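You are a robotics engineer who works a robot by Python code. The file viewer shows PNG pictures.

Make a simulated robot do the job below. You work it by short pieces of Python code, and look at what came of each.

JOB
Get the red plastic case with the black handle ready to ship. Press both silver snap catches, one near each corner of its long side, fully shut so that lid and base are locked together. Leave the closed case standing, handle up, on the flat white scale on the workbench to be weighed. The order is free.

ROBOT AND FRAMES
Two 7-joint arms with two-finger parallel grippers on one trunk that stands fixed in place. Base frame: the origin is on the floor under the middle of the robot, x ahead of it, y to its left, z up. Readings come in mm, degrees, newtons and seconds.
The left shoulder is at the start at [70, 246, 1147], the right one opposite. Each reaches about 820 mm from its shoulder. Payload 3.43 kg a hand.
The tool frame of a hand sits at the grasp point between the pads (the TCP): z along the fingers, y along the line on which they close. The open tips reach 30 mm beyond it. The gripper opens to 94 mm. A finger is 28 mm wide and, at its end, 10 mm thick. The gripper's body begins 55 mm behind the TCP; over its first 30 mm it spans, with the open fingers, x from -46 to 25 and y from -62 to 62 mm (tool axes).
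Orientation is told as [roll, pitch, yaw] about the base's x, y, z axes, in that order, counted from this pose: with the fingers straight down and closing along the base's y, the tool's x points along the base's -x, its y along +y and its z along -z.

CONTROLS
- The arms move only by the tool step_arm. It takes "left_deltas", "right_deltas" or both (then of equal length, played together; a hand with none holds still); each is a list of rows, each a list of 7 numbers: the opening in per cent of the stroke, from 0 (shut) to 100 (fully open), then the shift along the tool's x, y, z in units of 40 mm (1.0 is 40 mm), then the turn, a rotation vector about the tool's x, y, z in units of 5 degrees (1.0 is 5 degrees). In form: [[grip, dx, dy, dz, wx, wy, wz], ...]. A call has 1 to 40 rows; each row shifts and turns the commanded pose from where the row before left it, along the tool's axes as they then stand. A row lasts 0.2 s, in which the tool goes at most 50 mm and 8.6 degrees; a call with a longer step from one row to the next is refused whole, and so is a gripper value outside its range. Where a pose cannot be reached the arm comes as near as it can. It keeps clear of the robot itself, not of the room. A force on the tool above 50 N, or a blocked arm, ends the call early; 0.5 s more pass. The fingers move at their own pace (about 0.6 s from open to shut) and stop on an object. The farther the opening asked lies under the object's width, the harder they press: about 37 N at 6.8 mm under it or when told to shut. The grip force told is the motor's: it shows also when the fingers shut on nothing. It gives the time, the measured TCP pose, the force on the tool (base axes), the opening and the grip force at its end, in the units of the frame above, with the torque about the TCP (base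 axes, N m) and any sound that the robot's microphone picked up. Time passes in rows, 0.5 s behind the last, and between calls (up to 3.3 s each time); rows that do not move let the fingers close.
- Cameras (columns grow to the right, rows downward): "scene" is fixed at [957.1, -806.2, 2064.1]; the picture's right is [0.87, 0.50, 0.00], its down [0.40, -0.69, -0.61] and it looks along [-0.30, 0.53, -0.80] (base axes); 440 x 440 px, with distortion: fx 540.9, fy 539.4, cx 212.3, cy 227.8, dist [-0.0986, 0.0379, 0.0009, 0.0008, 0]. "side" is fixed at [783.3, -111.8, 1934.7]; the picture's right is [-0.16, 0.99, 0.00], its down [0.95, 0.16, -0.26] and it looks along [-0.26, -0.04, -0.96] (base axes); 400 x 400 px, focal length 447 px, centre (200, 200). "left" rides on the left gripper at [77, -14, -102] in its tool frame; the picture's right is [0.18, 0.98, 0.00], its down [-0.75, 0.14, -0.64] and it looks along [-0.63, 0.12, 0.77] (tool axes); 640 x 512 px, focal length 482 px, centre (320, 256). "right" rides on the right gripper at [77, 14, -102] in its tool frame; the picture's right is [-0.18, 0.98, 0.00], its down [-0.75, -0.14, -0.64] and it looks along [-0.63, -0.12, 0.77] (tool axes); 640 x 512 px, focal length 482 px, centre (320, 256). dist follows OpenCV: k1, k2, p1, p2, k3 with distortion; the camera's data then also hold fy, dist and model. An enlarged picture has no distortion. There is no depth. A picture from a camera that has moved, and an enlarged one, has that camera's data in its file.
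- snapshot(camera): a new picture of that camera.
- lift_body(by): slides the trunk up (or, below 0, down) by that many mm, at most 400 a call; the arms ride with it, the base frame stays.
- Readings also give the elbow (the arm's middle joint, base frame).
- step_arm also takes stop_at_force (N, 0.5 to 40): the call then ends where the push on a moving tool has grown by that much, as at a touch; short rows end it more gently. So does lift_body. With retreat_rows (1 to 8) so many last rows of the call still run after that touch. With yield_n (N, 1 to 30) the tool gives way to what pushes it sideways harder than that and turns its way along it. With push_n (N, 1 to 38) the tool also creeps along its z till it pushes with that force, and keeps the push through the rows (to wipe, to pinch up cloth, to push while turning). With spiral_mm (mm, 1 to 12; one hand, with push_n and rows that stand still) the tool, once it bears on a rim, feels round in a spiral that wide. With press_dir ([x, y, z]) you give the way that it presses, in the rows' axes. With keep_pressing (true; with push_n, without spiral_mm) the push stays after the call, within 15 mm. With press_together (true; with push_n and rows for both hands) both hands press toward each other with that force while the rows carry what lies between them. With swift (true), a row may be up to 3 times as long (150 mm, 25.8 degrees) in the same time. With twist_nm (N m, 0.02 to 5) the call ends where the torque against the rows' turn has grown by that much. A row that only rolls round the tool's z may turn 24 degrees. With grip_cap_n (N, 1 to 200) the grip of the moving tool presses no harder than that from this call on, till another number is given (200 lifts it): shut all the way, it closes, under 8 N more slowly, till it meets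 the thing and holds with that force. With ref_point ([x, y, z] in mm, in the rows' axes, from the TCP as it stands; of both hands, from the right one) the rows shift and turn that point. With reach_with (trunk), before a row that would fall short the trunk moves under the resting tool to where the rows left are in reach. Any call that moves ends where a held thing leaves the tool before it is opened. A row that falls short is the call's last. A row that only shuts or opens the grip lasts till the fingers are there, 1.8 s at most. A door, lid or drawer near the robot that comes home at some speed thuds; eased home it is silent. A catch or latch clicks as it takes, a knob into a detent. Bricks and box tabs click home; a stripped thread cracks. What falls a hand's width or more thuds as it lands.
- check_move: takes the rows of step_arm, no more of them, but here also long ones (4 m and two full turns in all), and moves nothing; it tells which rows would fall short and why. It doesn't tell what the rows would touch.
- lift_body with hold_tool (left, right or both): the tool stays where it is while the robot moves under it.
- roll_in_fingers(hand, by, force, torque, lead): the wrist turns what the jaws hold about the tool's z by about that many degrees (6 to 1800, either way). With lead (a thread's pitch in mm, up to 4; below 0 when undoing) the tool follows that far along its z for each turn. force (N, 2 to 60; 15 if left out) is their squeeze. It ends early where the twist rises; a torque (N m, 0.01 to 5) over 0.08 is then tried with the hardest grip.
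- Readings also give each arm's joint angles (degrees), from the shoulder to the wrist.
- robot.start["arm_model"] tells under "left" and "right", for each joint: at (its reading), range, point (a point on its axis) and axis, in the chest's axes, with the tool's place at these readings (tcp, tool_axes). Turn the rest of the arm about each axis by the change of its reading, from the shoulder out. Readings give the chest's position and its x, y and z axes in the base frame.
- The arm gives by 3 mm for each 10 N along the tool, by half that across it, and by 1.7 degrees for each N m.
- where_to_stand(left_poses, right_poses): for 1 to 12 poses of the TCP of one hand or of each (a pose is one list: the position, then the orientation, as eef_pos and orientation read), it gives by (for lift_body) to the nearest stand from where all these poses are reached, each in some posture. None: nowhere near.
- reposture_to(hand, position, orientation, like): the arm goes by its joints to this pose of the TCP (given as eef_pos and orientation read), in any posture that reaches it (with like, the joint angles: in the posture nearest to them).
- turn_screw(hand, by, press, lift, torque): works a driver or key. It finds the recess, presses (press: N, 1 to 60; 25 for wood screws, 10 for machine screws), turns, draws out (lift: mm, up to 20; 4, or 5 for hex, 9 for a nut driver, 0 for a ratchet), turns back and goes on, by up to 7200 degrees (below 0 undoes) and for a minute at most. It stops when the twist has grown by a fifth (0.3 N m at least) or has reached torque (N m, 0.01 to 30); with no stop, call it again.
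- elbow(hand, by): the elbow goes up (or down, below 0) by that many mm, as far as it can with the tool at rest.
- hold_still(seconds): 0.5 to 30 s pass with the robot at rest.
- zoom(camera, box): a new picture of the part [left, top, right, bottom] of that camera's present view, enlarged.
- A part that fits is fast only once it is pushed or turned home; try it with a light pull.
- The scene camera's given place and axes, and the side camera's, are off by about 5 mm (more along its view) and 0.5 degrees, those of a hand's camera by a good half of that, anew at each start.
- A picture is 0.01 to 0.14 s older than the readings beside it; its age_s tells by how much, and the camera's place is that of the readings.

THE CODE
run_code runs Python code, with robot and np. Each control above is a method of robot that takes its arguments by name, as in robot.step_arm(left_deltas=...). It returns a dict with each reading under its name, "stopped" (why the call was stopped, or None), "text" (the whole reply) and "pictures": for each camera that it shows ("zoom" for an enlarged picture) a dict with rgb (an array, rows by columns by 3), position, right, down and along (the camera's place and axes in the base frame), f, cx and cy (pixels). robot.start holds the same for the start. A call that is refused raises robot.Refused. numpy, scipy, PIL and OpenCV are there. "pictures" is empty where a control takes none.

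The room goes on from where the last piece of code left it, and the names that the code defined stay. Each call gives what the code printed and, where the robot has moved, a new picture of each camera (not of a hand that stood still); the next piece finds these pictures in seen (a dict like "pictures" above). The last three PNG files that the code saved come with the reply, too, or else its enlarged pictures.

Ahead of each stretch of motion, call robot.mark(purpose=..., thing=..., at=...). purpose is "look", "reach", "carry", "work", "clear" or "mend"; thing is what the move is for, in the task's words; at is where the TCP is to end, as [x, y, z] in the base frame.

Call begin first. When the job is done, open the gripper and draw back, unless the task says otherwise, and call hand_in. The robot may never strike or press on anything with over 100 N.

Request:
begin()

```text
The code runs in /workdir/runs/start0.
time_s: 0.0
left_eef_pos: [532.7, -38.0, 1183.1]
left_orientation: [0.1, -0.1, 0.0]
left_ft_force: [-1.3, 0.2, 0.3]
left_torque: [0.02, -0.02, 0.02]
left_gripper_width: 94.0
left_grasp_force: 0.1
left_joint angles: [140.6, -12.4, 39.3, 52.4, 18.9, -108.4, 73.1]
left_elbow: [265.2, 165.5, 1348.2]
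right_eef_pos: [448.9, -379.1, 1242.4]
right_orientation: [0.1, -0.1, 0.0]
right_ft_force: [0.0, 0.2, 0.2]
right_torque: [0.01, -0.02, -0.04]
right_gripper_width: 94.3
right_grasp_force: 0.2
right_joint angles: [157.6, 57.0, 48.4, 87.6, 65.5, 142.7, 147.4]
right_elbow: [155.7, -477.6, 1305.4]
trunk travel left (down, up): [-727.0, 113.0]
chest position: [1.0, -0.7, 1146.9]
chest axes: [[1.0, -0.0004, -0.0001], [0.0004, 1.0, 0.0002], [0.0001, -0.0002, 1.0]]
at 0 s; pictures: scene, right, left, side
```

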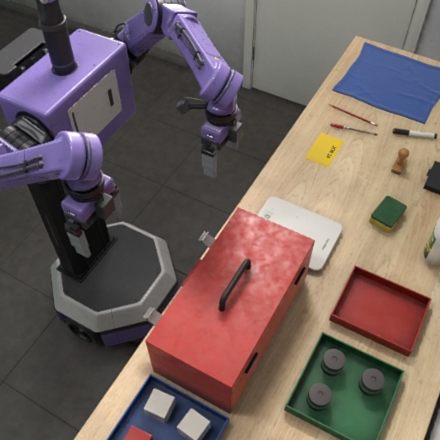

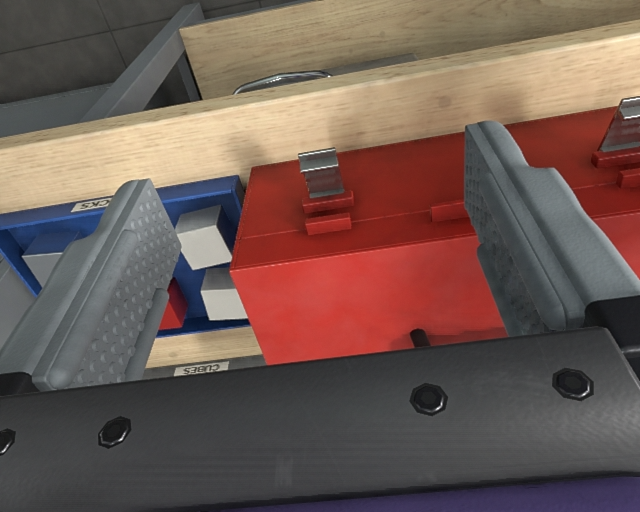

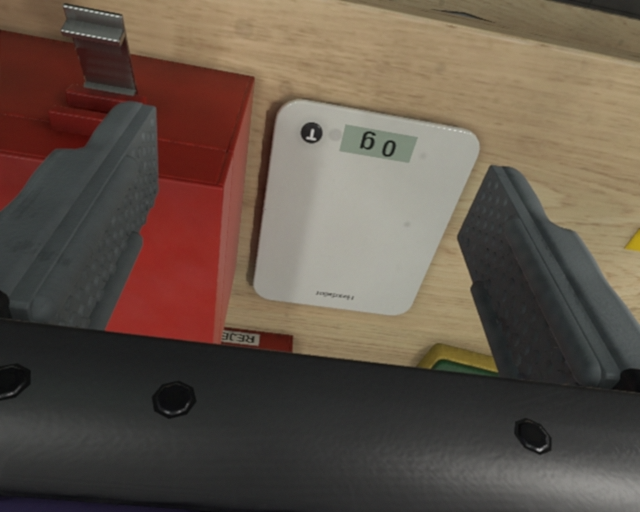

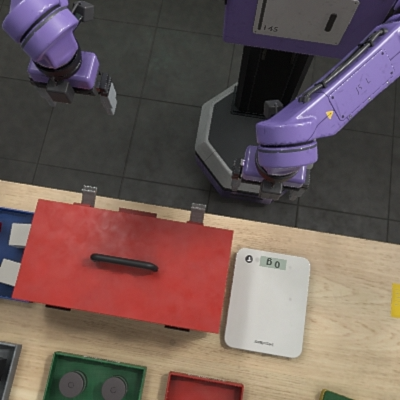

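```python
from PIL import Image
import json
S=robot.start
print(S.keys())
for k,p in S['pictures'].items():
    print(k,{a:(np.round(b,4).tolist() if not isinstance(b,str) else b) for a,b in p.items() if a!='rgb'})
print(S['arm_model'])
z1=robot.zoom(camera='side',box=[0,160,240,400])
z2=robot.zoom(camera='scene',box=[120,180,360,420])
z3=robot.zoom(camera='side',box=[160,160,400,400])
```

```text
dict_keys(['stopped', 'text', 'time_s', 'left_eef_pos', 'left_orientation', 'left_ft_force', 'left_torque', 'left_gripper_width', 'left_grasp_force', 'left_joint angles', 'left_elbow', 'right_eef_pos', 'right_orientation', 'right_ft_force', 'right_torque', 'right_gripper_width', 'right_grasp_force', 'right_joint angles', 'right_elbow', 'trunk travel left (down, up)', 'chest position', 'chest axes', 'pictures', 'arm_model'])
scene {'position': [957.1, -806.2, 2064.1], 'right': [0.868, 0.4965, 0.0], 'down': [0.3951, -0.6908, -0.6056], 'along': [-0.3007, 0.5256, -0.7958], 'f': 540.9, 'cx': 212.3, 'cy': 227.8, 'fy': 539.4, 'dist': [-0.0986, 0.0379, 0.0009, 0.0008, 0.0], 'model': 'radial', 'age_s': 0.094}
right {'position': [372.0, -364.4, 1343.8], 'right': [0.1865, 0.9825, 0.0006], 'down': [0.7536, -0.1435, 0.6415], 'along': [0.6302, -0.1193, -0.7671], 'f': 482.1, 'cx': 320.0, 'cy': 256.0, 'age_s': 0.021}
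left {'position': [454.8, -50.6, 1283.8], 'right': [-0.1826, 0.9832, 0.0004], 'down': [0.7533, 0.1396, 0.6428], 'along': [0.6319, 0.1177, -0.7661], 'f': 482.1, 'cx': 320.0, 'cy': 256.0, 'age_s': 0.035}
side {'position': [783.3, -111.8, 1934.7], 'right': [-0.1649, 0.9863, 0.0], 'down': [0.9513, 0.159, -0.264], 'along': [-0.2604, -0.0435, -0.9645], 'f': 447.1, 'cx': 200.0, 'cy': 200.0, 'age_s': 0.068}
{'left': {'at': [140.58, -12.43, 39.27, 52.4, 18.87, -108.37, 73.14], 'range': [[-66.0, 170.0], [-23.0, 147.0], [-147.0, 147.0], [2.0, 144.0], [-164.0, 164.0], [-164.0, 164.0], [-172.0, 172.0]], 'point': [[69.8, 177.3, 0.0], [69.8, 246.5, 0.0], [123.7, 227.8, 65.6], [264.5, 165.9, 200.8], [353.7, 105.5, 228.0], [531.9, -35.7, 225.2], [532.0, -35.8, 170.2]], 'axis': [[0.0, -1.0, 0.0002], [-0.7726, 0.0001, 0.6349], [-0.62, 0.2152, -0.7546], [0.5949, 0.756, -0.2732], [-0.7836, 0.6211, 0.0124], [-0.8292, -0.2509, 0.4994], [-0.0012, 0.0008, 1.0]], 'slides': [False, False, False, False, False, False, False], 'tcp': [532.1, -35.9, 35.2], 'tool_axes': [[-1.0, -0.0001, -0.0012], [-0.0001, 1.0, -0.0008], [0.0012, -0.0008, -1.0]]}, 'right': {'at': [157.55, 57.0, 48.35, 87.62, 65.48, 142.68, 147.4], 'range': [[-66.0, 170.0], [-23.0, 147.0], [-147.0, 147.0], [2.0, 144.0], [-164.0, 164.0], [-164.0, 164.0], [-172.0, 172.0]], 'point': [[69.8, -176.8, 0.1], [69.8, -246.1, 0.1], [87.9, -318.9, 43.9], [155.3, -476.8, 155.6], [252.6, -462.3, 207.1], [448.6, -377.8, 285.9], [448.6, -377.8, 230.9]], 'axis': [[0.0, -1.0, 0.0002], [0.9243, -0.0001, -0.3817], [0.2079, -0.8386, 0.5035], [-0.4779, 0.3621, 0.8003], [0.8614, 0.3718, 0.3462], [0.4669, 0.7293, -0.5001], [0.0, 0.0, -1.0]], 'slides': [False, False, False, False, False, False, False], 'tcp': [448.6, -377.8, 95.9], 'tool_axes': [[-1.0, 0.0004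, 0.0], [0.0004, 1.0, 0.0], [0.0, 0.0, -1.0]]}}
at 0 s; pictures: 002_zoom.png, 003_zoom.png, 004_zoom.png
```

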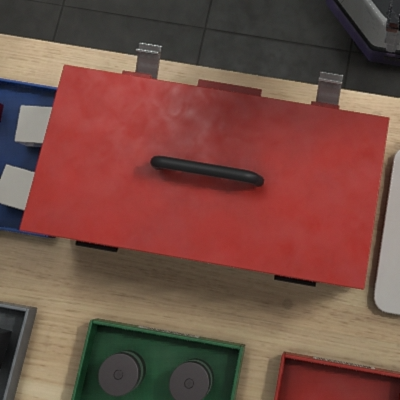

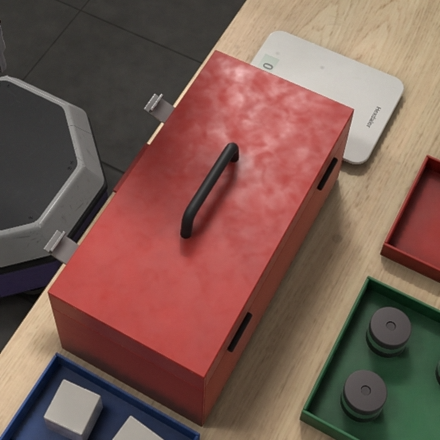

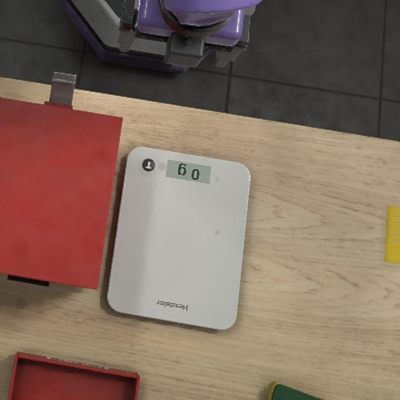

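```python
zr=robot.zoom(camera='right',box=[260,130,400,242])
zl=robot.zoom(camera='left',box=[20,0,200,144])
zs=robot.zoom(camera='scene',box=[130,290,190,350])
print({a:b for a,b in zr['pictures']['zoom'].items() if a!='rgb'}, zr['pictures']['zoom']['rgb'].shape)
```

```text
{'position': array([ 372. , -364.4, 1343.8]), 'right': array([1.865e-01, 9.825e-01, 6.000e-04]), 'down': array([ 0.7536, -0.1435,  0.6415]), 'along': array([ 0.6302, -0.1193, -0.7671]), 'f': 2203.9, 'cx': 274.3, 'cy': 576.0, 'age_s': 0.021} (512, 640, 3)
at 0 s; pictures: 005_zoom.png, 006_zoom.png, 007_zoom.png
```

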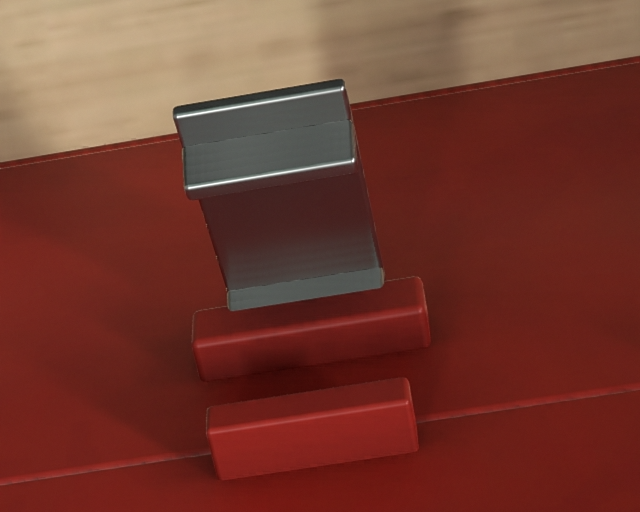

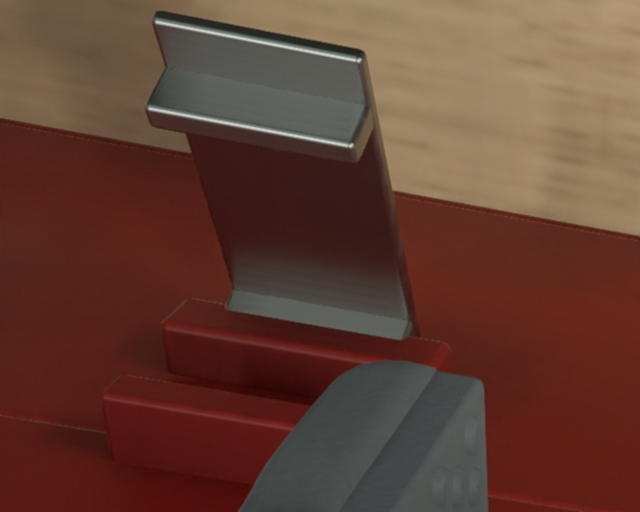

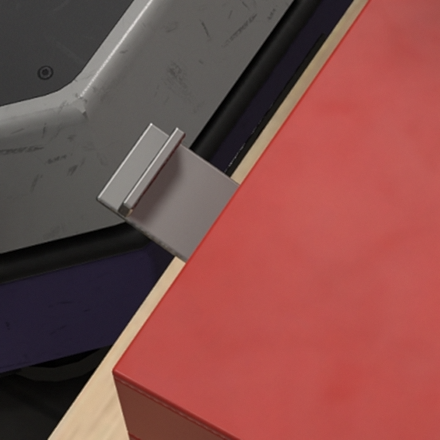

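```python
import cv2
from scipy.spatial.transform import Rotation as Rot
from scipy.optimize import least_squares
def ray(p,u,v):
    x=(u-p['cx'])/p['f']; y=(v-p['cy'])/p.get('fy',p['f'])
    if 'dist' in p and p['dist'] is not None:
        K=np.array([[p['f'],0,p['cx']],[0,p['fy'],p['cy']],[0,0,1.]])
        x,y=cv2.undistortPoints(np.array([[[u,v]]],float),K,np.array(p['dist'],float))[0,0]
    d=x*np.array(p['right'])+y*np.array(p['down'])+np.array(p['along'])
    return np.array(p['position'],float),d/np.linalg.norm(d)
def proj(p,X):
    X=np.atleast_2d(X)-np.array(p['position'])
    c=np.stack([X@np.array(p[k]) for k in('right','down','along')],1)
    if 'dist' in p and p['dist'] is not None:
        K=np.array([[p['f'],0,p['cx']],[0,p['fy'],p['cy']],[0,0,1.]])
        return cv2.projectPoints(c,np.zeros(3),np.zeros(3),K,np.array(p['dist'],float))[0][:,0]
    return np.stack([p['cx']+p['f']*c[:,0]/c[:,2],p['cy']+p.get('fy',p['f'])*c[:,1]/c[:,2]],1)
def tri(*obs):
    A=np.zeros((3,3));b=np.zeros(3);rs=[]
    for p,u,v in obs:
        o,d=ray(p,u,v);M=np.eye(3)-np.outer(d,d);A+=M;b+=M@o;rs.append((o,d))
    X=np.linalg.solve(A,b)
    return np.round(X,1),[round(float(np.linalg.norm(np.cross(X-o,d))),1) for o,d in rs]
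def onz(p,u,v,z):
    o,d=ray(p,u,v);return np.round(o+d*(z-o[2])/d[2],1)
def Z(cam,box): return robot.zoom(camera=cam,box=box)['pictures']['zoom']
P0=S['pictures']
ZR=zr['pictures']['zoom'];ZL=zl['pictures']['zoom'];ZS=zs['pictures']['zoom']
Z1=z1['pictures']['zoom'];Z2=z2['pictures']['zoom'];Z3=z3['pictures']['zoom']
print('lid near right',tri((Z1,63.5,65.5),(Z2,48.5,292),(P0['right'],230,270)))
print('lid near left',tri((Z1,389,118),(Z2,216,50),(P0['left'],223,186)))
print('lid far right',tri((Z1,20,229),(Z2,203.5,377)))
print('lid far left',tri((Z1,364,288),(Z2,353,109)))
print('base near right',tri((Z2,62,348),(P0['right'],252,167)))
A=Z('side',[70,175,130,235]);B=Z('side',[170,190,240,260]);C=Z('scene',[185,205,255,275])
```

```text
lid near right (array([ 602.7, -470.5, 1070.4]), [0.9, 8.6, 7.8])
lid near left (array([ 600.8,  -72.8, 1069. ]), [2.7, 8.0, 6.2])
lid far right (array([ 800. , -466. , 1077.9]), [3.3, 3.3])
lid far left (array([ 799. ,  -74.8, 1082.2]), [3.3, 3.3])
base near right (array([ 603.7, -470.1,  912.3]), [8.7, 8.7])
at 0 s; pictures: 008_zoom.png, 009_zoom.png, 010_zoom.png
```

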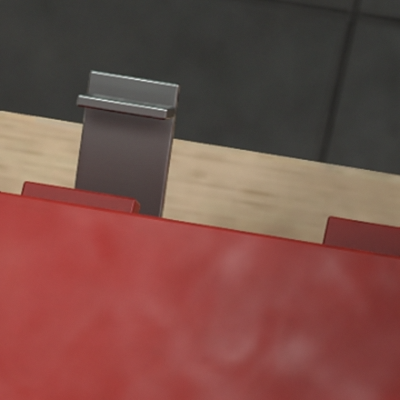

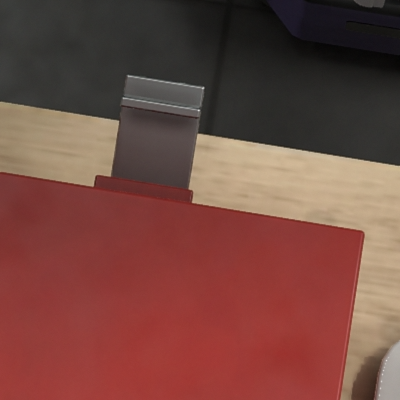

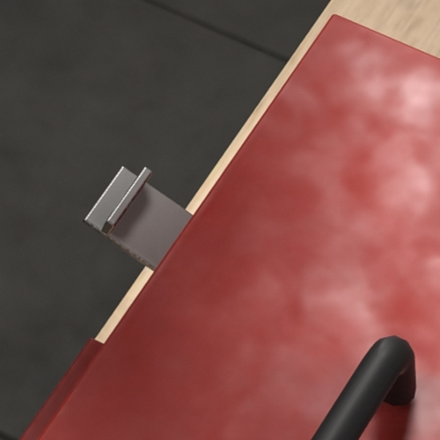

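```python
D=Z('right',[160,150,360,310]);E=Z('left',[140,60,340,220]);F=Z('right',[520,70,640,200])
```

```text
at 0 s; pictures: 011_zoom.png, 012_zoom.png, 013_zoom.png
```

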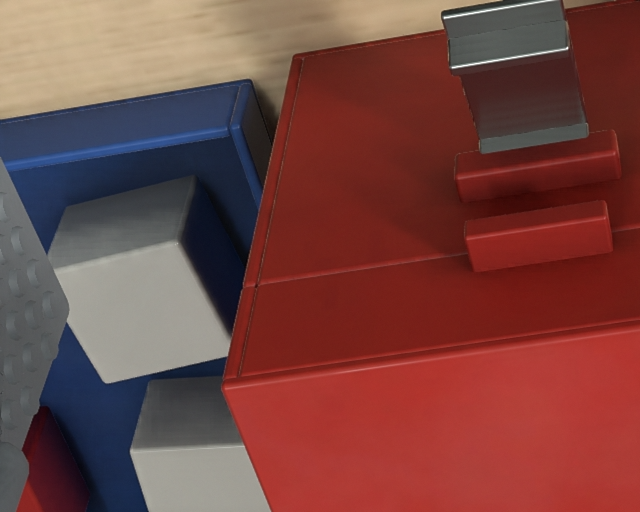

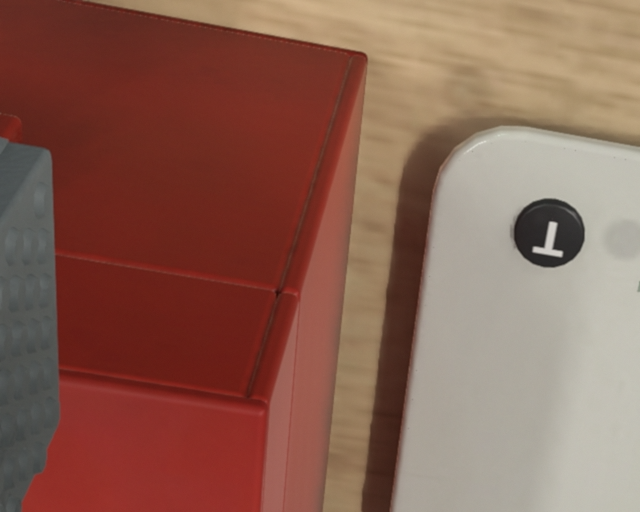

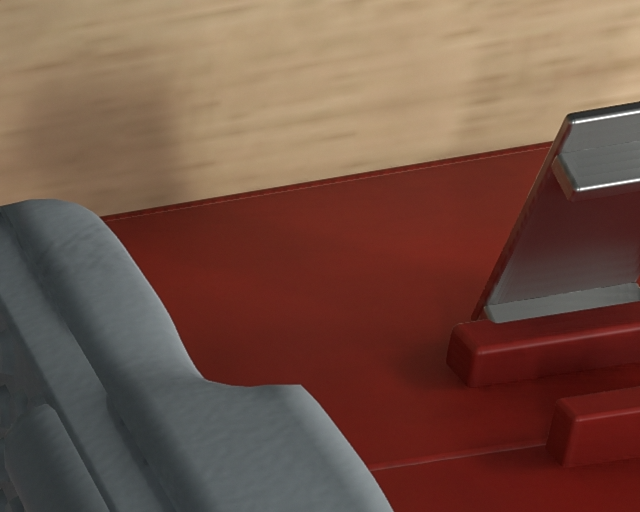

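```python
G=Z('left',[210,90,510,330]);H=Z('side',[80,220,170,310]);I=Z('scene',[195,245,275,325])
```

```text
at 0 s; pictures: 014_zoom.png, 015_zoom.png, 016_zoom.png
```

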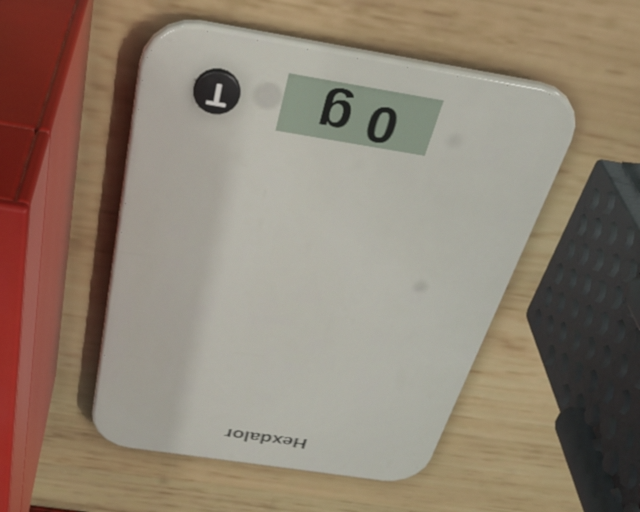

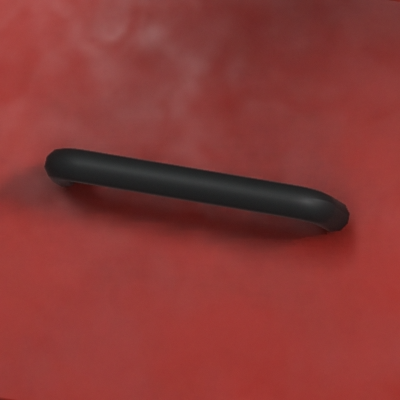

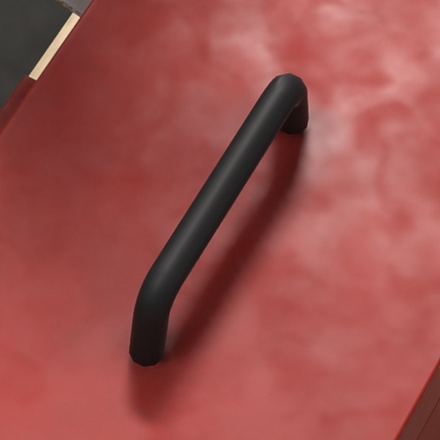

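```python
J=Z('side',[205,240,330,365]);K_=Z('scene',[250,185,350,285]);L_=Z('scene',[135,310,255,430])
```

```text
at 0 s; pictures: 017_zoom.png, 018_zoom.png, 019_zoom.png
```

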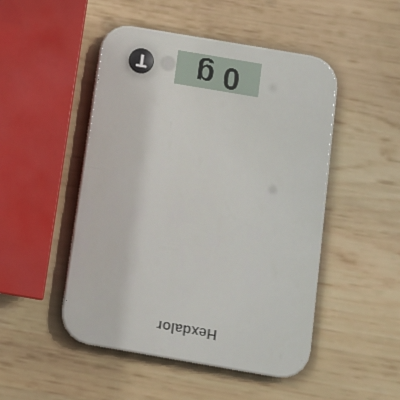

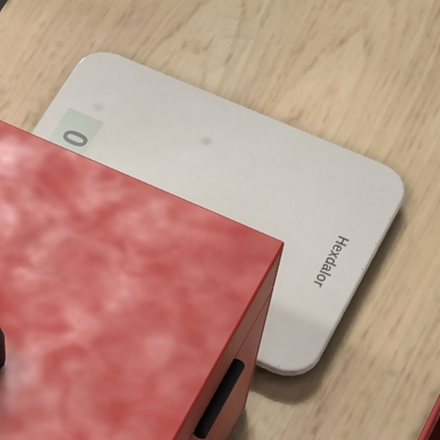

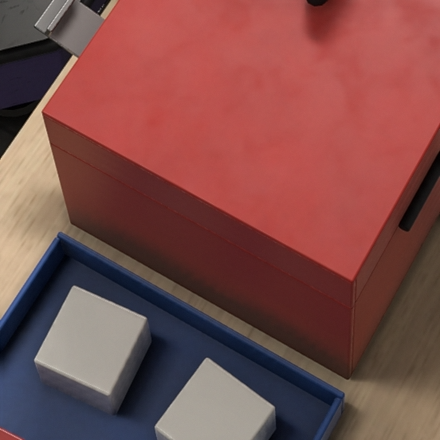

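```python
cams=['scene','side','left','right']
def corr(p,c):
    q=dict(p);Rm=Rot.from_rotvec(np.radians(c[3:])).as_matrix()
    q['position']=np.array(p['position'])+c[:3]
    for k in('right','down','along'):q[k]=Rm@np.array(p[k])
    return q
free={
 'Rtip_r':[('right',ZR,175,114),('side',A,90,71),('scene',ZS,97,198)],
 'Rtip_l':[('right',ZR,345,85),('side',A,179,85),('scene',ZS,152,124)],
 'Rhook_r':[('right',ZR,185,190),('side',A,78,95),('scene',ZS,124,204)],
 'Rhook_l':[('right',ZR,356,160),('side',A,167,109),('scene',ZS,179,128)],
 'Ltip_r':[('left',ZL,154,16),('side',B,126,75),('scene',C,85,220),('right',F,569,120)],
 'Ltip_l':[('left',ZL,365,55),('side',B,204,87),('scene',C,123,167)],
 'Lhook_r':[('left',ZL,147,108),('side',B,121,97),('scene',C,108,222),('right',F,574,190)],
 'Lhook_l':[('left',ZL,357,149),('side',B,200,109),('scene',C,147,167)],
 'spot':[('left',G,420,286),('side',J,272.5,189.5),('scene',K_,206.5,141)],
 'spot2':[('left',G,454,141),('side',J,273,88),('scene',K_,98,107)],
 'T':[('left',G,217,91),('side',J,141,61)],
 'd1':[('left',G,289,73),('side',J,178,50)],
 'd2':[('left',G,443,100),('side',J,262,63),('scene',K_,67,108)],
 'd3':[('left',G,425,156),('side',J,258,97),('scene',K_,101,122)],
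 'd4':[('left',G,276,130),('side',J,174,84)],
 'txt':[('left',G,266,438),('side',J,187,330),('scene',K_,332,262)],
 'cube1':[('right',D,180,240),('scene',L_,74,286)],
 'cube2':[('right',D,51,266),('scene',L_,34,361)],
 'cube3':[('right',D,106,383),('scene',L_,108,394)],
 'tray':[('right',D,250,84),('scene',L_,60,233)],
}
del free['tray']
# case corners (sx,sy,level) level 0 bottom,1 seam,2 top
caseobs=[((-1,-1,2),'right',D,222,387),((-1,-1,1),'right',D,244,288),((-1,-1,0),'right',D,293,55),
 ((-1,1,2),'left',E,267,405),((-1,1,1),'left',E,299,294),((-1,1,0),'left',E,368,54),
 ((-1,-1,2),'scene',ZS,112,372),((-1,1,2),'scene',C,333,14),((1,1,2),'scene',K_,284,242),((1,-1,2),'scene',L_,354,282),((1,-1,1),'scene',L_,353,308),((1,-1,0),'scene',L_,349,379),((-1,-1,0),'scene',L_,71,223),((-1,-1,1),'scene',L_,49,142),
 ((-1,1,2),'side',B,364,231),((1,1,2),'side',J,44,299),((-1,-1,2),'side',Z1,63.5,65),((1,-1,2),'side',Z1,20,229.5)]
names=list(free)
def casept(m,s):
    cx,cy,yaw,W,L,z0,z1_,z2=m
    c,sn=np.cos(np.radians(yaw)),np.sin(np.radians(yaw))
    x,y=s[0]*W/2,s[1]*L/2
    return np.array([cx+c*x-sn*y,cy+sn*x+c*y,[z0,z1_,z2][s[2]]])
def res(v):
    cc={c:v[6*i:6*i+6] for i,c in enumerate(cams)};m=v[24:32];pts=v[32:].reshape(-1,3);r=[]
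    for c in cams:
        k=1 if c in('scene','side') else .55
        r+=list(cc[c][:3]/(4*k))+list(cc[c][3:]/(.35*k))
    for n,X in zip(names,pts):
        for c,p,u,w in free[n]:
            r+=list((proj(corr(p,cc[c]),X)[0]-[u,w])/1.3)
    for s,c,p,u,w in caseobs:
        r+=list((proj(corr(p,cc[c]),casept(m,s))[0]-[u,w])/1.3)
    return np.array(r)
v0=np.concatenate([np.zeros(24),[700,-270,0,200,400,910,1030,1070],np.ravel([tri(*[o[1:] for o in free[n]])[0] for n in names])])
sol=least_squares(res,v0);v=sol.x
CC={c:v[6*i:6*i+6] for i,c in enumerate(cams)}
cov=np.linalg.inv(sol.jac.T@sol.jac);sd=np.sqrt(np.diag(cov))
for c in cams:print(c,np.round(CC[c],2))
M=v[24:32];print('case',np.round(M,1),np.round(sd[24:32],1))
PT=dict(zip(names,v[32:].reshape(-1,3)))
for n in names:print(n,np.round(PT[n],1))
print(np.sqrt(np.mean(sol.fun**2)),np.abs(sol.fun).max())
```

```text
scene [ 0.24 -3.93  0.2  -0.48  0.38 -0.09]
side [-1.35 -2.83 -0.68  0.03 -0.07 -0.02]
left [ 3.73 -1.87 -1.85 -0.04 -0.02  0.14]
right [-3.39  3.91  2.    0.04  0.02  0.19]
case [ 6.9820e+02 -2.7570e+02  1.0000e-01  1.9770e+02  3.9710e+02  9.0710e+02
  1.0284e+03  1.0667e+03] [1.7 1.5 0.1 0.8 1.3 2.6 2.1 2. ]
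Rtip_r [ 542.6 -409.7 1007.8]
Rtip_l [ 542.7 -380.4 1007.4]
Rhook_r [ 553.3 -409.9 1014.8]
Rhook_l [ 553.2 -380.4 1014.4]
Ltip_r [ 542.6 -171.5 1008.1]
Ltip_l [ 542.4 -141.9 1007.7]
Lhook_r [ 553.4 -171.5 1014.7]
Lhook_l [ 553.5 -141.6 1015.1]
spot [701.8  74.5 923.8]
spot2 [632.3  66.6 924. ]
T [628.8 -27.3 923.9]
d1 [616.8  -2.4 924. ]
d2 [616.3  56.7 924.6]
d3 [640.   56.9 925. ]
d4 [640.9  -2.1 923. ]
txt [803.7  27.9 923.8]
cube1 [ 635.5 -517.4  947.9]
cube2 [ 639.8 -563.7  944.4]
cube3 [ 687.7 -560.8  949.7]
0.4918206564384542 1.8564903242794517
at 0 s; pictures: none, as the robot has not moved
```

```python
def cp(c,p):return corr(p,CC[c])
def onplane(p,u,v,ax,val):
    o,d=ray(p,u,v);return np.round(o+d*(val-o[ax])/d[ax],1)
r=cp('right',ZR);l=cp('left',ZL);f=cp('right',F)
print('R hinge strip',[onplane(r,u,w,1,y) for u,w,y in[(228,290,-410),(230,311,-410),(382,267,-380),(384,287,-380)]])
print('L hinge strip',[onplane(l,u,w,1,y) for u,w,y in[(233,290,-171.6),(226,308,-171.6),(412,320,-141.6),(406,339,-141.6),(420,336,-141.6)]])
print('L hinge tri',tri((l,233,290),(f,486,307)),tri((l,226,308),(f,493,323)))
print('L lower rib',tri((l,188,299),(f,455,326)),tri((l,162,323),(f,474,353)),tri((l,168,372),(f,469,387)))
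print('L upper rib',tri((l,123,376),(f,556,399)),tri((l,104,393),(f,569,419)),tri((l,113,461),(f,562,467)))
print('R upper rib on face',onplane(r,220,480,0,599.4),onplane(r,418,451,0,599.4))
print('R lower rib on face',onplane(r,203,381,0,599.4),onplane(r,431,346,0,599.4))
j=cp('side',J);g=cp('left',G);k=cp('scene',K_)
print('scale side',[onz(j,u,w,924) for u,w in[(97,60),(64,310),(140,28),(300,52),(338,90),(312,340),(100,348),(270,376)]])
print('scale left',[onz(g,u,w,924) for u,w in[(137,80),(95,400),(220,22),(530,80),(570,145),(437,445),(140,449),(380,480)]])
print('scale scene',[onz(k,u,w,924) for u,w in[(125,55),(380,163),(400,210),(325,350),(50,105)]])
h=cp('side',H);i=cp('scene',I)
print('handle feet',onz(i,146,354,1066.7),onz(i,294,123,1066.7))
for z in(1095,1100,1105,1110):
    print(z,onz(h,100,169.5,z),onz(h,280,199,z),onz(i,175,260,z),onz(i,260,125,z))
print('centre rib',onz(cp('side',Z1),198,79,1035),onz(cp('side',Z1),262,89,1035))
s=cp('side',P0['side'])
print('table edge',onz(s,0,180,907),onz(s,400,245,907))
print('red tray',onz(s,169,372,935),onz(s,243,384,935),'green',onz(s,55,352,935),onz(s,147,367,935),'sponge',onz(s,324,391,935),'yellow',onz(s,392,284,907),onz(s,392,317,907))
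```

```text
R hinge strip [array([ 588.7, -410. ,  991.6]), array([ 590.9, -410. ,  995.5]), array([ 582.2, -380. , 1002.6]), array([ 583.3, -380. , 1007.6])]
L hinge strip [array([ 588.9, -171.6,  992.3]), array([ 590.6, -171.6,  996. ]), array([ 587.9, -141.6,  994. ]), array([ 589.7, -141.6,  997.8]), array([ 592.3, -141.6,  990.1])]
L hinge tri (array([ 588.7, -171.4,  992.9]), [0.1, 0.1]) (array([ 590.4, -171.3,  996.7]), [0.1, 0.1])
L lower rib (array([ 590.6, -178. ,  995.2]), [0.0, 0.0]) (array([ 591.1, -178.5, 1005.2]), [0.2, 0.2]) (array([ 599. , -178.3, 1005.7]), [0.1, 0.1])
L upper rib (array([ 588.8, -174.3, 1029.4]), [0.2, 0.2]) (array([ 589.2, -174.7, 1035.6]), [0.1, 0.1]) (array([ 599.4, -174.5, 1036.8]), [0.2, 0.2])
R upper rib on face [ 599.4 -412.9 1036.3] [ 599.4 -377.6 1036.4]
R lower rib on face [ 599.4 -416.7 1004.7] [ 599.4 -373.5 1004.8]
scale side [array([633.2, -58.1, 924. ]), array([804.1, -55.8, 924. ]), array([605.7, -31.3, 924. ]), array([604. ,  82.7, 924. ]), array([626.3, 111.9, 924. ]), array([795.8, 111.5, 924. ]), array([824.3, -28.3, 924. ]), array([823.2,  86.2, 924. ])]
scale left [array([630. , -57.2, 924. ]), array([793.9, -56.6, 924. ]), array([602.5, -30.8, 924. ]), array([602.9,  86.1, 924. ]), array([625.6, 111.3, 924. ]), array([792.7, 111.3, 924. ]), array([822.4, -31.6, 924. ]), array([822. ,  90.7, 924. ])]
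scale scene [array([628.7, 113.1, 924. ]), array([801.1, 110.8, 924. ]), array([824.8,  83.3, 924. ]), array([824.4, -31.7, 924. ]), array([605.5,  53.5, 924. ])]
handle feet [ 698.2 -336.8 1066.7] [ 699.2 -216.9 1066.7]
1095 [ 698.3 -313.9 1095. ] [ 698.  -236.4 1095. ] [ 695.7 -310.1 1095. ] [ 695.5 -241.  1095. ]
1100 [ 698.8 -312.7 1100. ] [ 698.5 -235.7 1100. ] [ 697.  -312.7 1100. ] [ 696.8 -244.  1100. ]
1105 [ 699.3 -311.5 1105. ] [ 699.  -234.9 1105. ] [ 698.4 -315.3 1105. ] [ 698.2 -246.9 1105. ]
1110 [ 699.8 -310.3 1110. ] [ 699.5 -234.2 1110. ] [ 699.7 -317.8 1110. ] [ 699.5 -249.8 1110. ]
centre rib [ 583.8 -318.  1035. ] [ 583.3 -237.1 1035. ]
table edge [ 536.1 -643.8  907. ] [536.4 314.7 907. ]
red tray [ 892.9 -161.6  935. ] [890.6  -5.3 935. ] green [ 893.5 -407.2  935. ] [ 890.8 -209.   935. ] sponge [876.3 162.3 935. ] yellow [629.  301.2 907. ] [701.7 305.  907. ]
at 0 s; pictures: none, as the robot has not moved
```

```python
FA=Z('right',[440,100,640,340]);FB=Z('right',[0,160,260,400]);FC=Z('left',[420,150,640,400])
```

```text
at 0 s; pictures: 020_zoom.png, 021_zoom.png, 022_zoom.png
```

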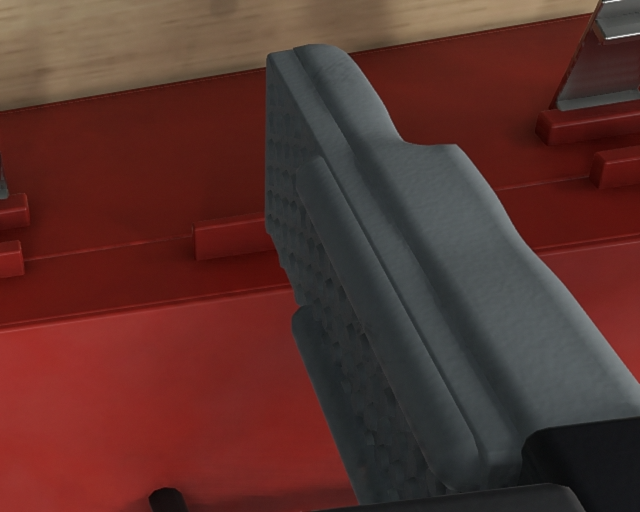

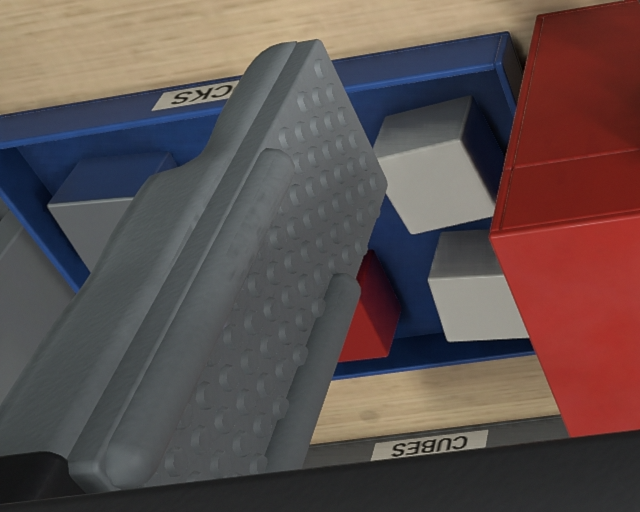

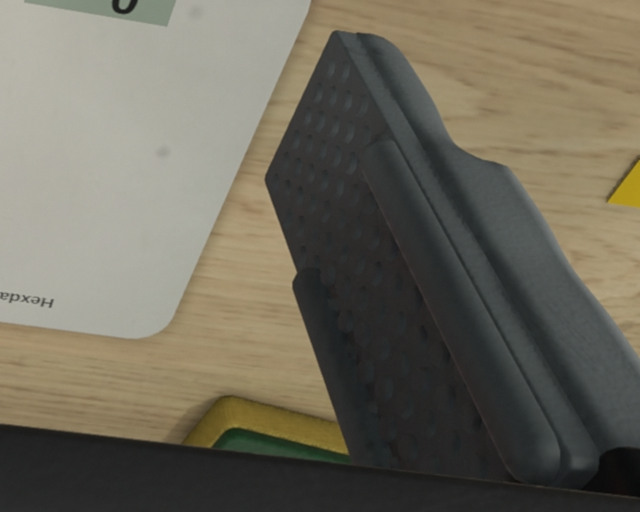

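```python
R0=np.diag([-1.,1,-1])
def ori2R(o):return Rot.from_euler('xyz',o,degrees=True).as_matrix()@R0
def R2ori(Rm):return Rot.from_matrix(Rm@R0.T).as_euler('xyz',degrees=True)
def intool(h,p,u,v,y):
    Rm=ori2R(S[h+'_orientation']);t=np.array(S[h+'_eef_pos']);o,d=ray(p,u,v);o=Rm.T@(o-t);d=Rm.T@d
    return np.round(o+d*(y-o[1])/d[1],1)
print([intool('right',FA,u,w,47) for u,w in[(267,54),(266,230),(310,158),(303,307),(470,490)]])
print([intool('right',FB,u,w,-47) for u,w in[(319,40),(387,185),(268,150),(355,277),(110,480)]])
print([intool('left',FC,u,w,47) for u,w in[(335,31),(265,180),(385,140),(300,270),(550,480)]])
def rows_to(p0,R0_,way,grip,maxmm=45,maxdeg=8):
    # way: list of (pos,R[,grip]); straight pieces
    rows=[];p=np.array(p0,float);Rm=R0_
    for w in way:
        p1=np.array(w[0],float);R1=w[1];g=w[2] if len(w)>2 else grip
        rv=Rot.from_matrix(Rm.T@R1).as_rotvec()
        n=max(1,int(np.ceil(max(np.linalg.norm(p1-p)/maxmm,np.degrees(np.linalg.norm(rv))/maxdeg))))
        dp=(p1-p)/n
        for i_ in range(n):
            rows.append([g,*(Rm.T@dp/40),*(np.degrees(rv)/n/5)])
            Rm=Rm@Rot.from_rotvec(rv/n).as_matrix()
        p=p1
    return [[float(a) for a in r_] for r_ in rows]
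def chk(h,way,st=S):
    rows=rows_to(st[h+'_eef_pos'],ori2R(st[h+'_orientation']),[(p,ori2R(o)) for p,o in way],0,maxmm=1000,maxdeg=170)
    print(h,way,'\n  ',robot.check_move(**{h+'_deltas':rows})['text'])
for pit in(-45,-60,-75):
    chk('right',[([500,-395,990],[0,pit,0]),([565,-395,1045],[0,pit,0])])
    chk('left',[([500,-157,990],[0,pit,0]),([565,-157,1045],[0,pit,0])])
for pit in(-20,-35,-45,-60):
    chk('right',[([699,-277,1107],[0,pit,0]),([745,27,1150],[0,pit,0]),([745,27,1124],[0,pit,0])])
```

```text
[array([ 4.5, 47. , 40. ]), array([-27.1,  47. ,  40.4]), array([ 1.3, 47. , 15.7]), array([-24.6,  47. ,  16.7]), array([ -0.7,  47. , -39.5])]
[array([ 15.3, -47. ,  19.4]), array([ -9.9, -47. ,  19. ]), array([ 14.3, -47. ,  -4.1]), array([-10.1, -47. ,  -0.7]), array([ 13. , -47. , -49.3])]
[array([20.4, 47. , 19.5]), array([-6.1, 47. , 19.7]), array([19.1, 47. , -4.4]), array([-5.4, 47. , -1.4]), array([ 17.5,  47. , -51.3])]
right [([500, -395, 990], [0, -45, 0]), ([565, -395, 1045], [0, -45, 0])] 
   right hand would fall short: row 1, 2 (row 1: joint 3, 7 at its end (1 is at the shoulder); short by 118.0 mm and 21.0 degrees; another posture of the arm reaches the last pose; with reach_with the robot looks for a place from which the rows are in reach)
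left [([500, -157, 990], [0, -45, 0]), ([565, -157, 1045], [0, -45, 0])] 
   every row is in reach
right [([500, -395, 990], [0, -60, 0]), ([565, -395, 1045], [0, -60, 0])] 
   right hand would fall short: row 1, 2 (row 1: joint 7 at its end (1 is at the shoulder); short by 155.0 mm and 36.0 degrees; another posture of the arm reaches the last pose; with reach_with the robot looks for a place from which the rows are in reach)
left [([500, -157, 990], [0, -60, 0]), ([565, -157, 1045], [0, -60, 0])] 
   every row is in reach
right [([500, -395, 990], [0, -75, 0]), ([565, -395, 1045], [0, -75, 0])] 
   right hand would fall short: row 1, 2 (row 1: joint 7 at its end (1 is at the shoulder); short by 170.0 mm and 50.0 degrees; another posture of the arm reaches the last pose; with reach_with the robot looks for a place from which the rows are in reach)
left [([500, -157, 990], [0, -75, 0]), ([565, -157, 1045], [0, -75, 0])] 
   every row is in reach
right [([699, -277, 1107], [0, -20, 0]), ([745, 27, 1150], [0, -20, 0]), ([745, 27, 1124], [0, -20, 0])] 
   right hand would fall short: row 2, 3 (row 2: the arm is stretched; short by 138.0 mm and 0.0 degrees; no clear posture reaches the last pose from here; with reach_with the robot looks for a place from which the rows are in reach)
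right [([699, -277, 1107], [0, -35, 0]), ([745, 27, 1150], [0, -35, 0]), ([745, 27, 1124], [0, -35, 0])] 
   right hand would fall short: row 2, 3 (row 2: the arm would meet the other arm; short by 130.0 mm and 0.0 degrees; no clear posture reaches the last pose from here; with reach_with the robot looks for a place from which the rows are in reach)
right [([699, -277, 1107], [0, -45, 0]), ([745, 27, 1150], [0, -45, 0]), ([745, 27, 1124], [0, -45, 0])] 
   right hand would fall short: row 2, 3 (row 2: the arm would meet the other arm; short by 153.0 mm and 1.0 degrees; no clear posture reaches the last pose from here; with reach_with the robot looks for a place from which the rows are in reach)
right [([699, -277, 1107], [0, -60, 0]), ([745, 27, 1150], [0, -60, 0]), ([745, 27, 1124], [0, -60, 0])] 
   right hand would fall short: row 1, 2, 3 (row 1: joint 3, 7 at its end (1 is at the shoulder); short by 75.0 mm and 16.0 degrees; no clear posture reaches the last pose from here; with reach_with the robot looks for a place from which the rows are in reach)
at 0 s; pictures: scene, side
```

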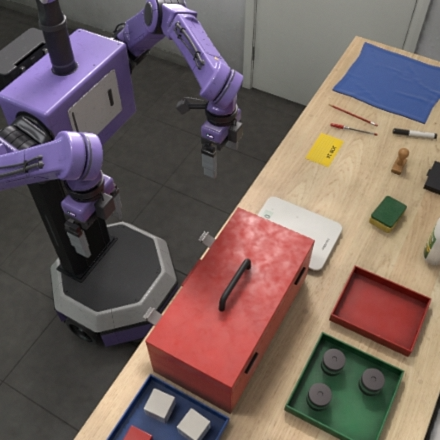

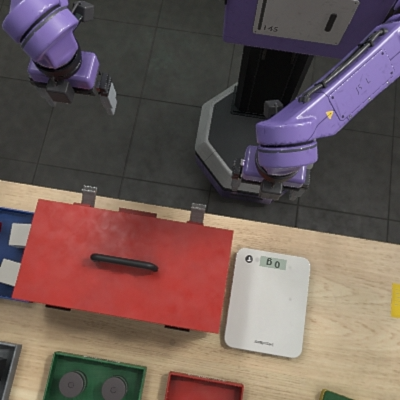

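```python
fobs=[('right',FA,267,54,(13.6,47.15,29.8)),('right',FA,266,230,(-13.6,47.15,29.8)),('right',FB,319,40,(13.6,-47.15,29.8)),('right',FB,387,185,(-13.6,-47.15,29.8)),('left',FC,335,31,(13.6,47,29.8)),('left',FC,265,180,(-13.6,47,29.8))]
def res2(v):
    r=list(res(v));cc={c:v[6*i:6*i+6] for i,c in enumerate(cams)}
    for h,p,u,w,t in fobs:
        X=np.array(S[h+'_eef_pos'])+ori2R(S[h+'_orientation'])@np.array(t)
        r+=list((proj(corr(p,cc[h]),X)[0]-[u,w])/7)
    return np.array(r)
sol=least_squares(res2,v);v=sol.x
CC={c:v[6*i:6*i+6] for i,c in enumerate(cams)}
for c in cams:print(c,np.round(CC[c],2))
M=v[24:32];print('case',np.round(M,1));PT=dict(zip(names,v[32:].reshape(-1,3)))
for n in names[:11]:print(n,np.round(PT[n],1))
print(np.round(sol.fun[-12:],1))
def Rt(tilt,roll=0,az=0,side=0):
    # fingers lean forward by tilt; roll = turn about the fingers; az = heading; side = lean about the closing axis
    return Rot.from_euler('z',az,degrees=True).as_matrix()@Rot.from_euler('y',-tilt,degrees=True).as_matrix()@Rot.from_euler('x',side,degrees=True).as_matrix()@Rot.from_euler('z',roll,degrees=True).as_matrix()@R0
def chk2(Lw,Rw,st=S):
    a={}
    for h,w in(('left',Lw),('right',Rw)):
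        if w:a[h+'_deltas']=rows_to(st[h+'_eef_pos'],ori2R(st[h+'_orientation']),w,0,maxmm=1000,maxdeg=170)
    return robot.check_move(**a)['text']
for tc in(55,65,75):
  for th,sd_ in((30,20),(35,20),(40,15),(45,0),(30,30)):
    Lh=([625,-200,1097],Rt(50,0,-35));Lc0=([505,-157,995],Rt(tc));Lc1=([555,-157,1037],Rt(tc));La=([430,200,1100],Rt(tc))
    Rc0=([505,-395,995],Rt(tc,90));Rc1=([555,-395,1037],Rt(tc,90));Rh=Rt(th,90,0,sd_)
    Lw=[Lh,Lh,([500,-120,1120],Rt(55,0,-15)),Lc0,Lc1,La,La,La,La]
    Rw=[Rc0,Rc1,([530,-380,1150],Rt(50,90)),([693,-280,1117],Rh),([693,-280,1117],Rh),([693,-280,1117],Rh),([693,-280,1165],Rh),([737,24,1165],Rh),([737,24,1134],Rh)]
    print(tc,th,sd_,chk2(Lw,Rw))
```

```text
scene [ 0.37 -4.56 -1.34 -0.52  0.35 -0.09]
side [-1.35 -3.56 -2.96  0.04 -0.11 -0.04]
left [ 4.13 -2.41 -4.83 -0.03  0.01  0.13]
right [-3.23  3.22 -1.24  0.03  0.01  0.18]
case [ 698.7 -276.4    0.   198.   397.4  903.5 1025.1 1063.4]
Rtip_r [ 542.9 -410.5 1004.4]
Rtip_l [ 543.  -381.2 1004. ]
Rhook_r [ 553.6 -410.8 1011.4]
Rhook_l [ 553.5 -381.2 1011.1]
Ltip_r [ 543.  -172.2 1004.7]
Ltip_l [ 542.8 -142.6 1004.2]
Lhook_r [ 553.8 -172.2 1011.3]
Lhook_l [ 553.8 -142.3 1011.8]
spot [702.4  74.2 920.1]
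spot2 [632.8  66.2 920.3]
T [629.3 -27.8 920.2]
[-0.8  0.2 -0.7 -1.1  1.  -0.1  0.9 -0.2 -0.4  0.1 -0.2 -0.1]
55 30 20 left hand would fall short: row 6, 7, 8, 9 (row 6: joint 4 at its end (1 is at the shoulder); short by 61.0 mm and 0.0 degrees; the last pose is in reach with the trunk moved by -100.0 mm; with reach_with the robot looks for a place from which the rows are in reach)
right hand would fall short: row 8 (row 8: the arm is stretched; short by 22.0 mm and 0.0 degrees; no clear posture reaches the last pose from here; it does with the tool turned by [22.0, -20.0, 4.0] degrees about the base axes; with reach_with the robot looks for a place from which the rows are in reach)
55 35 20 left hand would fall short: row 6, 7, 8, 9 (row 6: joint 4 at its end (1 is at the shoulder); short by 61.0 mm and 0.0 degrees; the last pose is in reach with the trunk moved by -100.0 mm; with reach_with the robot looks for a place from which the rows are in reach)
55 40 15 left hand would fall short: row 6, 7, 8, 9 (row 6: joint 4 at its end (1 is at the shoulder); short by 61.0 mm and 0.0 degrees; the last pose is in reach with the trunk moved by -100.0 mm; with reach_with the robot looks for a place from which the rows are in reach)
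55 45 0 left hand would fall short: row 6, 7, 8, 9 (row 6: joint 4 at its end (1 is at the shoulder); short by 61.0 mm and 0.0 degrees; the last pose is in reach with the trunk moved by -100.0 mm; with reach_with the robot looks for a place from which the rows are in reach)
55 30 30 left hand would fall short: row 6, 7, 8, 9 (row 6: joint 4 at its end (1 is at the shoulder); short by 61.0 mm and 0.0 degrees; the last pose is in reach with the trunk moved by -100.0 mm; with reach_with the robot looks for a place from which the rows are in reach)
right hand would fall short: row 8 (row 8: the arm is stretched; short by 8.0 mm and 0.0 degrees; no clear posture reaches the last pose from here; it does with the tool turned by [24.0, -18.0, 1.0] degrees about the base axes; with reach_with the robot looks for a place from which the rows are in reach)
65 30 20 left hand would fall short: row 6, 7, 8, 9 (row 6: joint 4 at its end (1 is at the shoulder); short by 89.0 mm and 0.0 degrees; the last pose is in reach with the trunk moved by -150.0 mm; with reach_with the robot looks for a place from which the rows are in reach)
right hand would fall short: row 8, 9 (row 8: the arm is stretched; short by 21.0 mm and 0.0 degrees; no clear posture reaches the last pose from here; it does with the tool turned by [22.0, -20.0, 4.0] degrees about the base axes; with reach_with the robot looks for a place from which the rows are in reach)
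65 35 20 left hand would fall short: row 6, 7, 8, 9 (row 6: joint 4 at its end (1 is at the shoulder); short by 89.0 mm and 0.0 degrees; the last pose is in reach with the trunk moved by -150.0 mm; with reach_with the robot looks for a place from which the rows are in reach)
65 40 15 left hand would fall short: row 6, 7, 8, 9 (row 6: joint 4 at its end (1 is at the shoulder); short by 89.0 mm and 0.0 degrees; the last pose is in reach with the trunk moved by -150.0 mm; with reach_with the robot looks for a place from which the rows are in reach)
65 45 0 left hand would fall short: row 6, 7, 8, 9 (row 6: joint 4 at its end (1 is at the shoulder); short by 89.0 mm and 0.0 degrees; the last pose is in reach with the trunk moved by -150.0 mm; with reach_with the robot looks for a place from which the rows are in reach)
65 30 30 left hand would fall short: row 6, 7, 8, 9 (row 6: joint 4 at its end (1 is at the shoulder); short by 90.0 mm and 0.0 degrees; the last pose is in reach with the trunk moved by -150.0 mm; with reach_with the robot looks for a place from which the rows are in reach)
right hand would fall short: row 8 (row 8: the arm is stretched; short by 10.0 mm and 0.0 degrees; no clear posture reaches the last pose from here; it does with the tool turned by [24.0, -18.0, 1.0] degrees about the base axes; with reach_with the robot looks for a place from which the rows are in reach)
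75 30 20 left hand would fall short: row 6, 7, 8, 9 (row 6: joint 4 at its end (1 is at the shoulder); short by 102.0 mm and 0.0 degrees; the last pose is in reach with the trunk moved by -200.0 mm; with reach_with the robot looks for a place from which the rows are in reach)
right hand would fall short: row 8, 9 (row 8: the arm is stretched; short by 22.0 mm and 0.0 degrees; no clear posture reaches the last pose from here; it does with the tool turned by [22.0, -20.0, 4.0] degrees about the base axes; with reach_with the robot looks for a place from which the rows are in reach)
75 35 20 left hand would fall short: row 6, 7, 8, 9 (row 6: joint 4 at its end (1 is at the shoulder); short by 102.0 mm and 0.0 degrees; the last pose is in reach with the trunk moved by -200.0 mm; with reach_with the robot looks for a place from which the rows are in reach)
75 40 15 left hand would fall short: row 6, 7, 8, 9 (row 6: joint 4 at its end (1 is at the shoulder); short by 102.0 mm and 0.0 degrees; the last pose is in reach with the trunk moved by -200.0 mm; with reach_with the robot looks for a place from which the rows are in reach)
75 45 0 left hand would fall short: row 6, 7, 8, 9 (row 6: joint 4 at its end (1 is at the shoulder); short by 102.0 mm and 0.0 degrees; the last pose is in reach with the trunk moved by -200.0 mm; with reach_with the robot looks for a place from which the rows are in reach)
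75 30 30 left hand would fall short: row 6, 7, 8, 9 (row 6: joint 4 at its end (1 is at the shoulder); short by 102.0 mm and 0.0 degrees; the last pose is in reach with the trunk moved by -200.0 mm; with reach_with the robot looks for a place from which the rows are in reach)
right hand would fall short: row 8 (row 8: the arm is stretched; short by 10.0 mm and 0.0 degrees; no clear posture reaches the last pose from here; it does with the tool turned by [24.0, -18.0, 1.0] degrees about the base axes; with reach_with the robot looks for a place from which the rows are in reach)
at 0 s; pictures: scene, side
```

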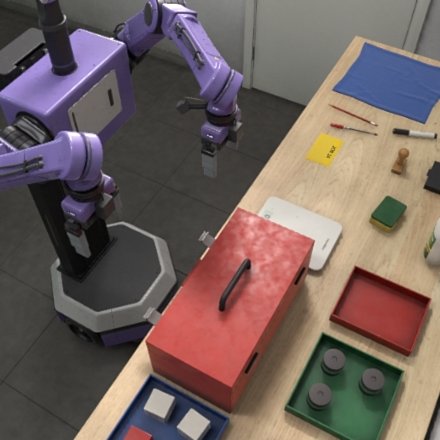

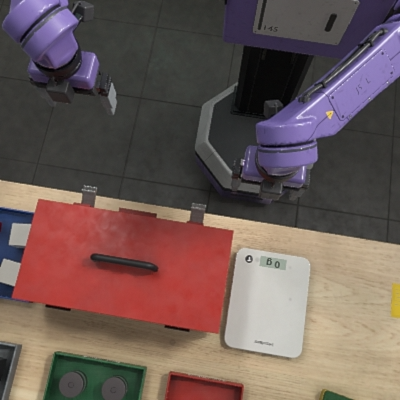

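```python
from scipy.interpolate import CubicSpline, PchipInterpolator
from scipy.spatial.transform import Slerp
ST=S
def pose(h):return np.array(ST[h+'_eef_pos'],float),ori2R(ST[h+'_orientation'])
def poses2rows(p,Rm,ps,gs):
    rows=[]
    for (p1,R1),g in zip(ps,gs):
        rows.append([float(g),*map(float,Rm.T@(p1-p)/40),*map(float,np.degrees(Rot.from_matrix(Rm.T@R1).as_rotvec())/5)])
        p,Rm=p1,R1
    return rows
def path(h,way,n,grip,ease=2):
    p,Rm=pose(h);Ps=np.array([p]+[np.array(w[0],float) for w in way]);Rs=Rot.from_matrix([Rm]+[w[1] for w in way])
    d=[max(np.linalg.norm(Ps[i+1]-Ps[i])/45,np.degrees((Rs[i].inv()*Rs[i+1]).magnitude())/8,1e-3) for i in range(len(way))]
    s=np.concatenate([[0],np.cumsum(d)]);s/=s[-1]
    w=np.minimum(1,np.minimum(np.arange(1,n+1),np.arange(n,0,-1))/(ease+1));t=np.clip(np.cumsum(w)/w.sum(),0,1)
    pp=PchipInterpolator(s,Ps)(t);rr=Slerp(s,Rs)(t).as_matrix()
    gs=grip if hasattr(grip,'__len__') else [grip]*n
    return poses2rows(p,Rm,list(zip(pp,rr)),gs),pp,rr
def lim(rows):
    a=np.array(rows);return round(np.linalg.norm(a[:,1:4],axis=1).max()*40,1),round(np.linalg.norm(a[:,4:],axis=1).max()*5,1)
def go(**k):
    global ST
    ST=robot.step_arm(**k);print(ST['text']);return ST
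RL=Rt(50,0,-35);RR=Rt(65,90)
lr,_,_=path('left',[([626,-197,1104],RL)],16,0)
rr,_,_=path('right',[([494,-395.8,1005],RR)],16,0)
print(lim(lr),lim(rr));c=robot.check_move(left_deltas=lr,right_deltas=rr)['text'];print(c)
if 'short' not in c:
    robot.mark(purpose='reach',thing='right silver snap catch (left hand to the lid of the red case)',at=[494,-396,1005])
    go(left_deltas=lr,right_deltas=rr)
```

```text
(np.float64(14.3), np.float64(4.3)) (np.float64(17.3), np.float64(7.6))
every row is in reach
time_s: 3.8
left_eef_pos: [625.1, -195.4, 1104.0]
left_orientation: [-0.4, -50.1, -34.6]
left_ft_force: [0.0, 0.2, -0.8]
left_torque: [0.0, 0.02, 0.04]
left_gripper_width: 0.2
left_grasp_force: 29.0
left_joint angles: [128.8, -17.8, 46.2, 60.8, -48.4, -30.9, 45.9]
left_elbow: [292.2, 136.2, 1302.0]
right_eef_pos: [494.2, -395.8, 1005.2]
right_orientation: [-65.0, -0.1, 89.9]
right_ft_force: [-1.3, -0.6, -0.4]
right_torque: [0.0, -0.02, -0.02]
right_gripper_width: 0.2
right_grasp_force: 29.1
right_joint angles: [135.4, 116.2, 39.7, 134.6, 22.0, 47.5, 118.9]
right_elbow: [8.1, -512.2, 1052.5]
left joints allow a turn about the tool's z of: [230.0, 0.0]
right joints allow a turn about the tool's z of: [90.0, -360.0]
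trunk travel left (down, up): [-727.0, 113.0]
chest position: [1.1, -0.8, 1146.9]
chest axes: [[1.0, 0.0, -0.0002], [0.0, 1.0, 0.0003], [0.0002, -0.0003, 1.0]]
at 4 s; pictures: scene, right, left, side
```

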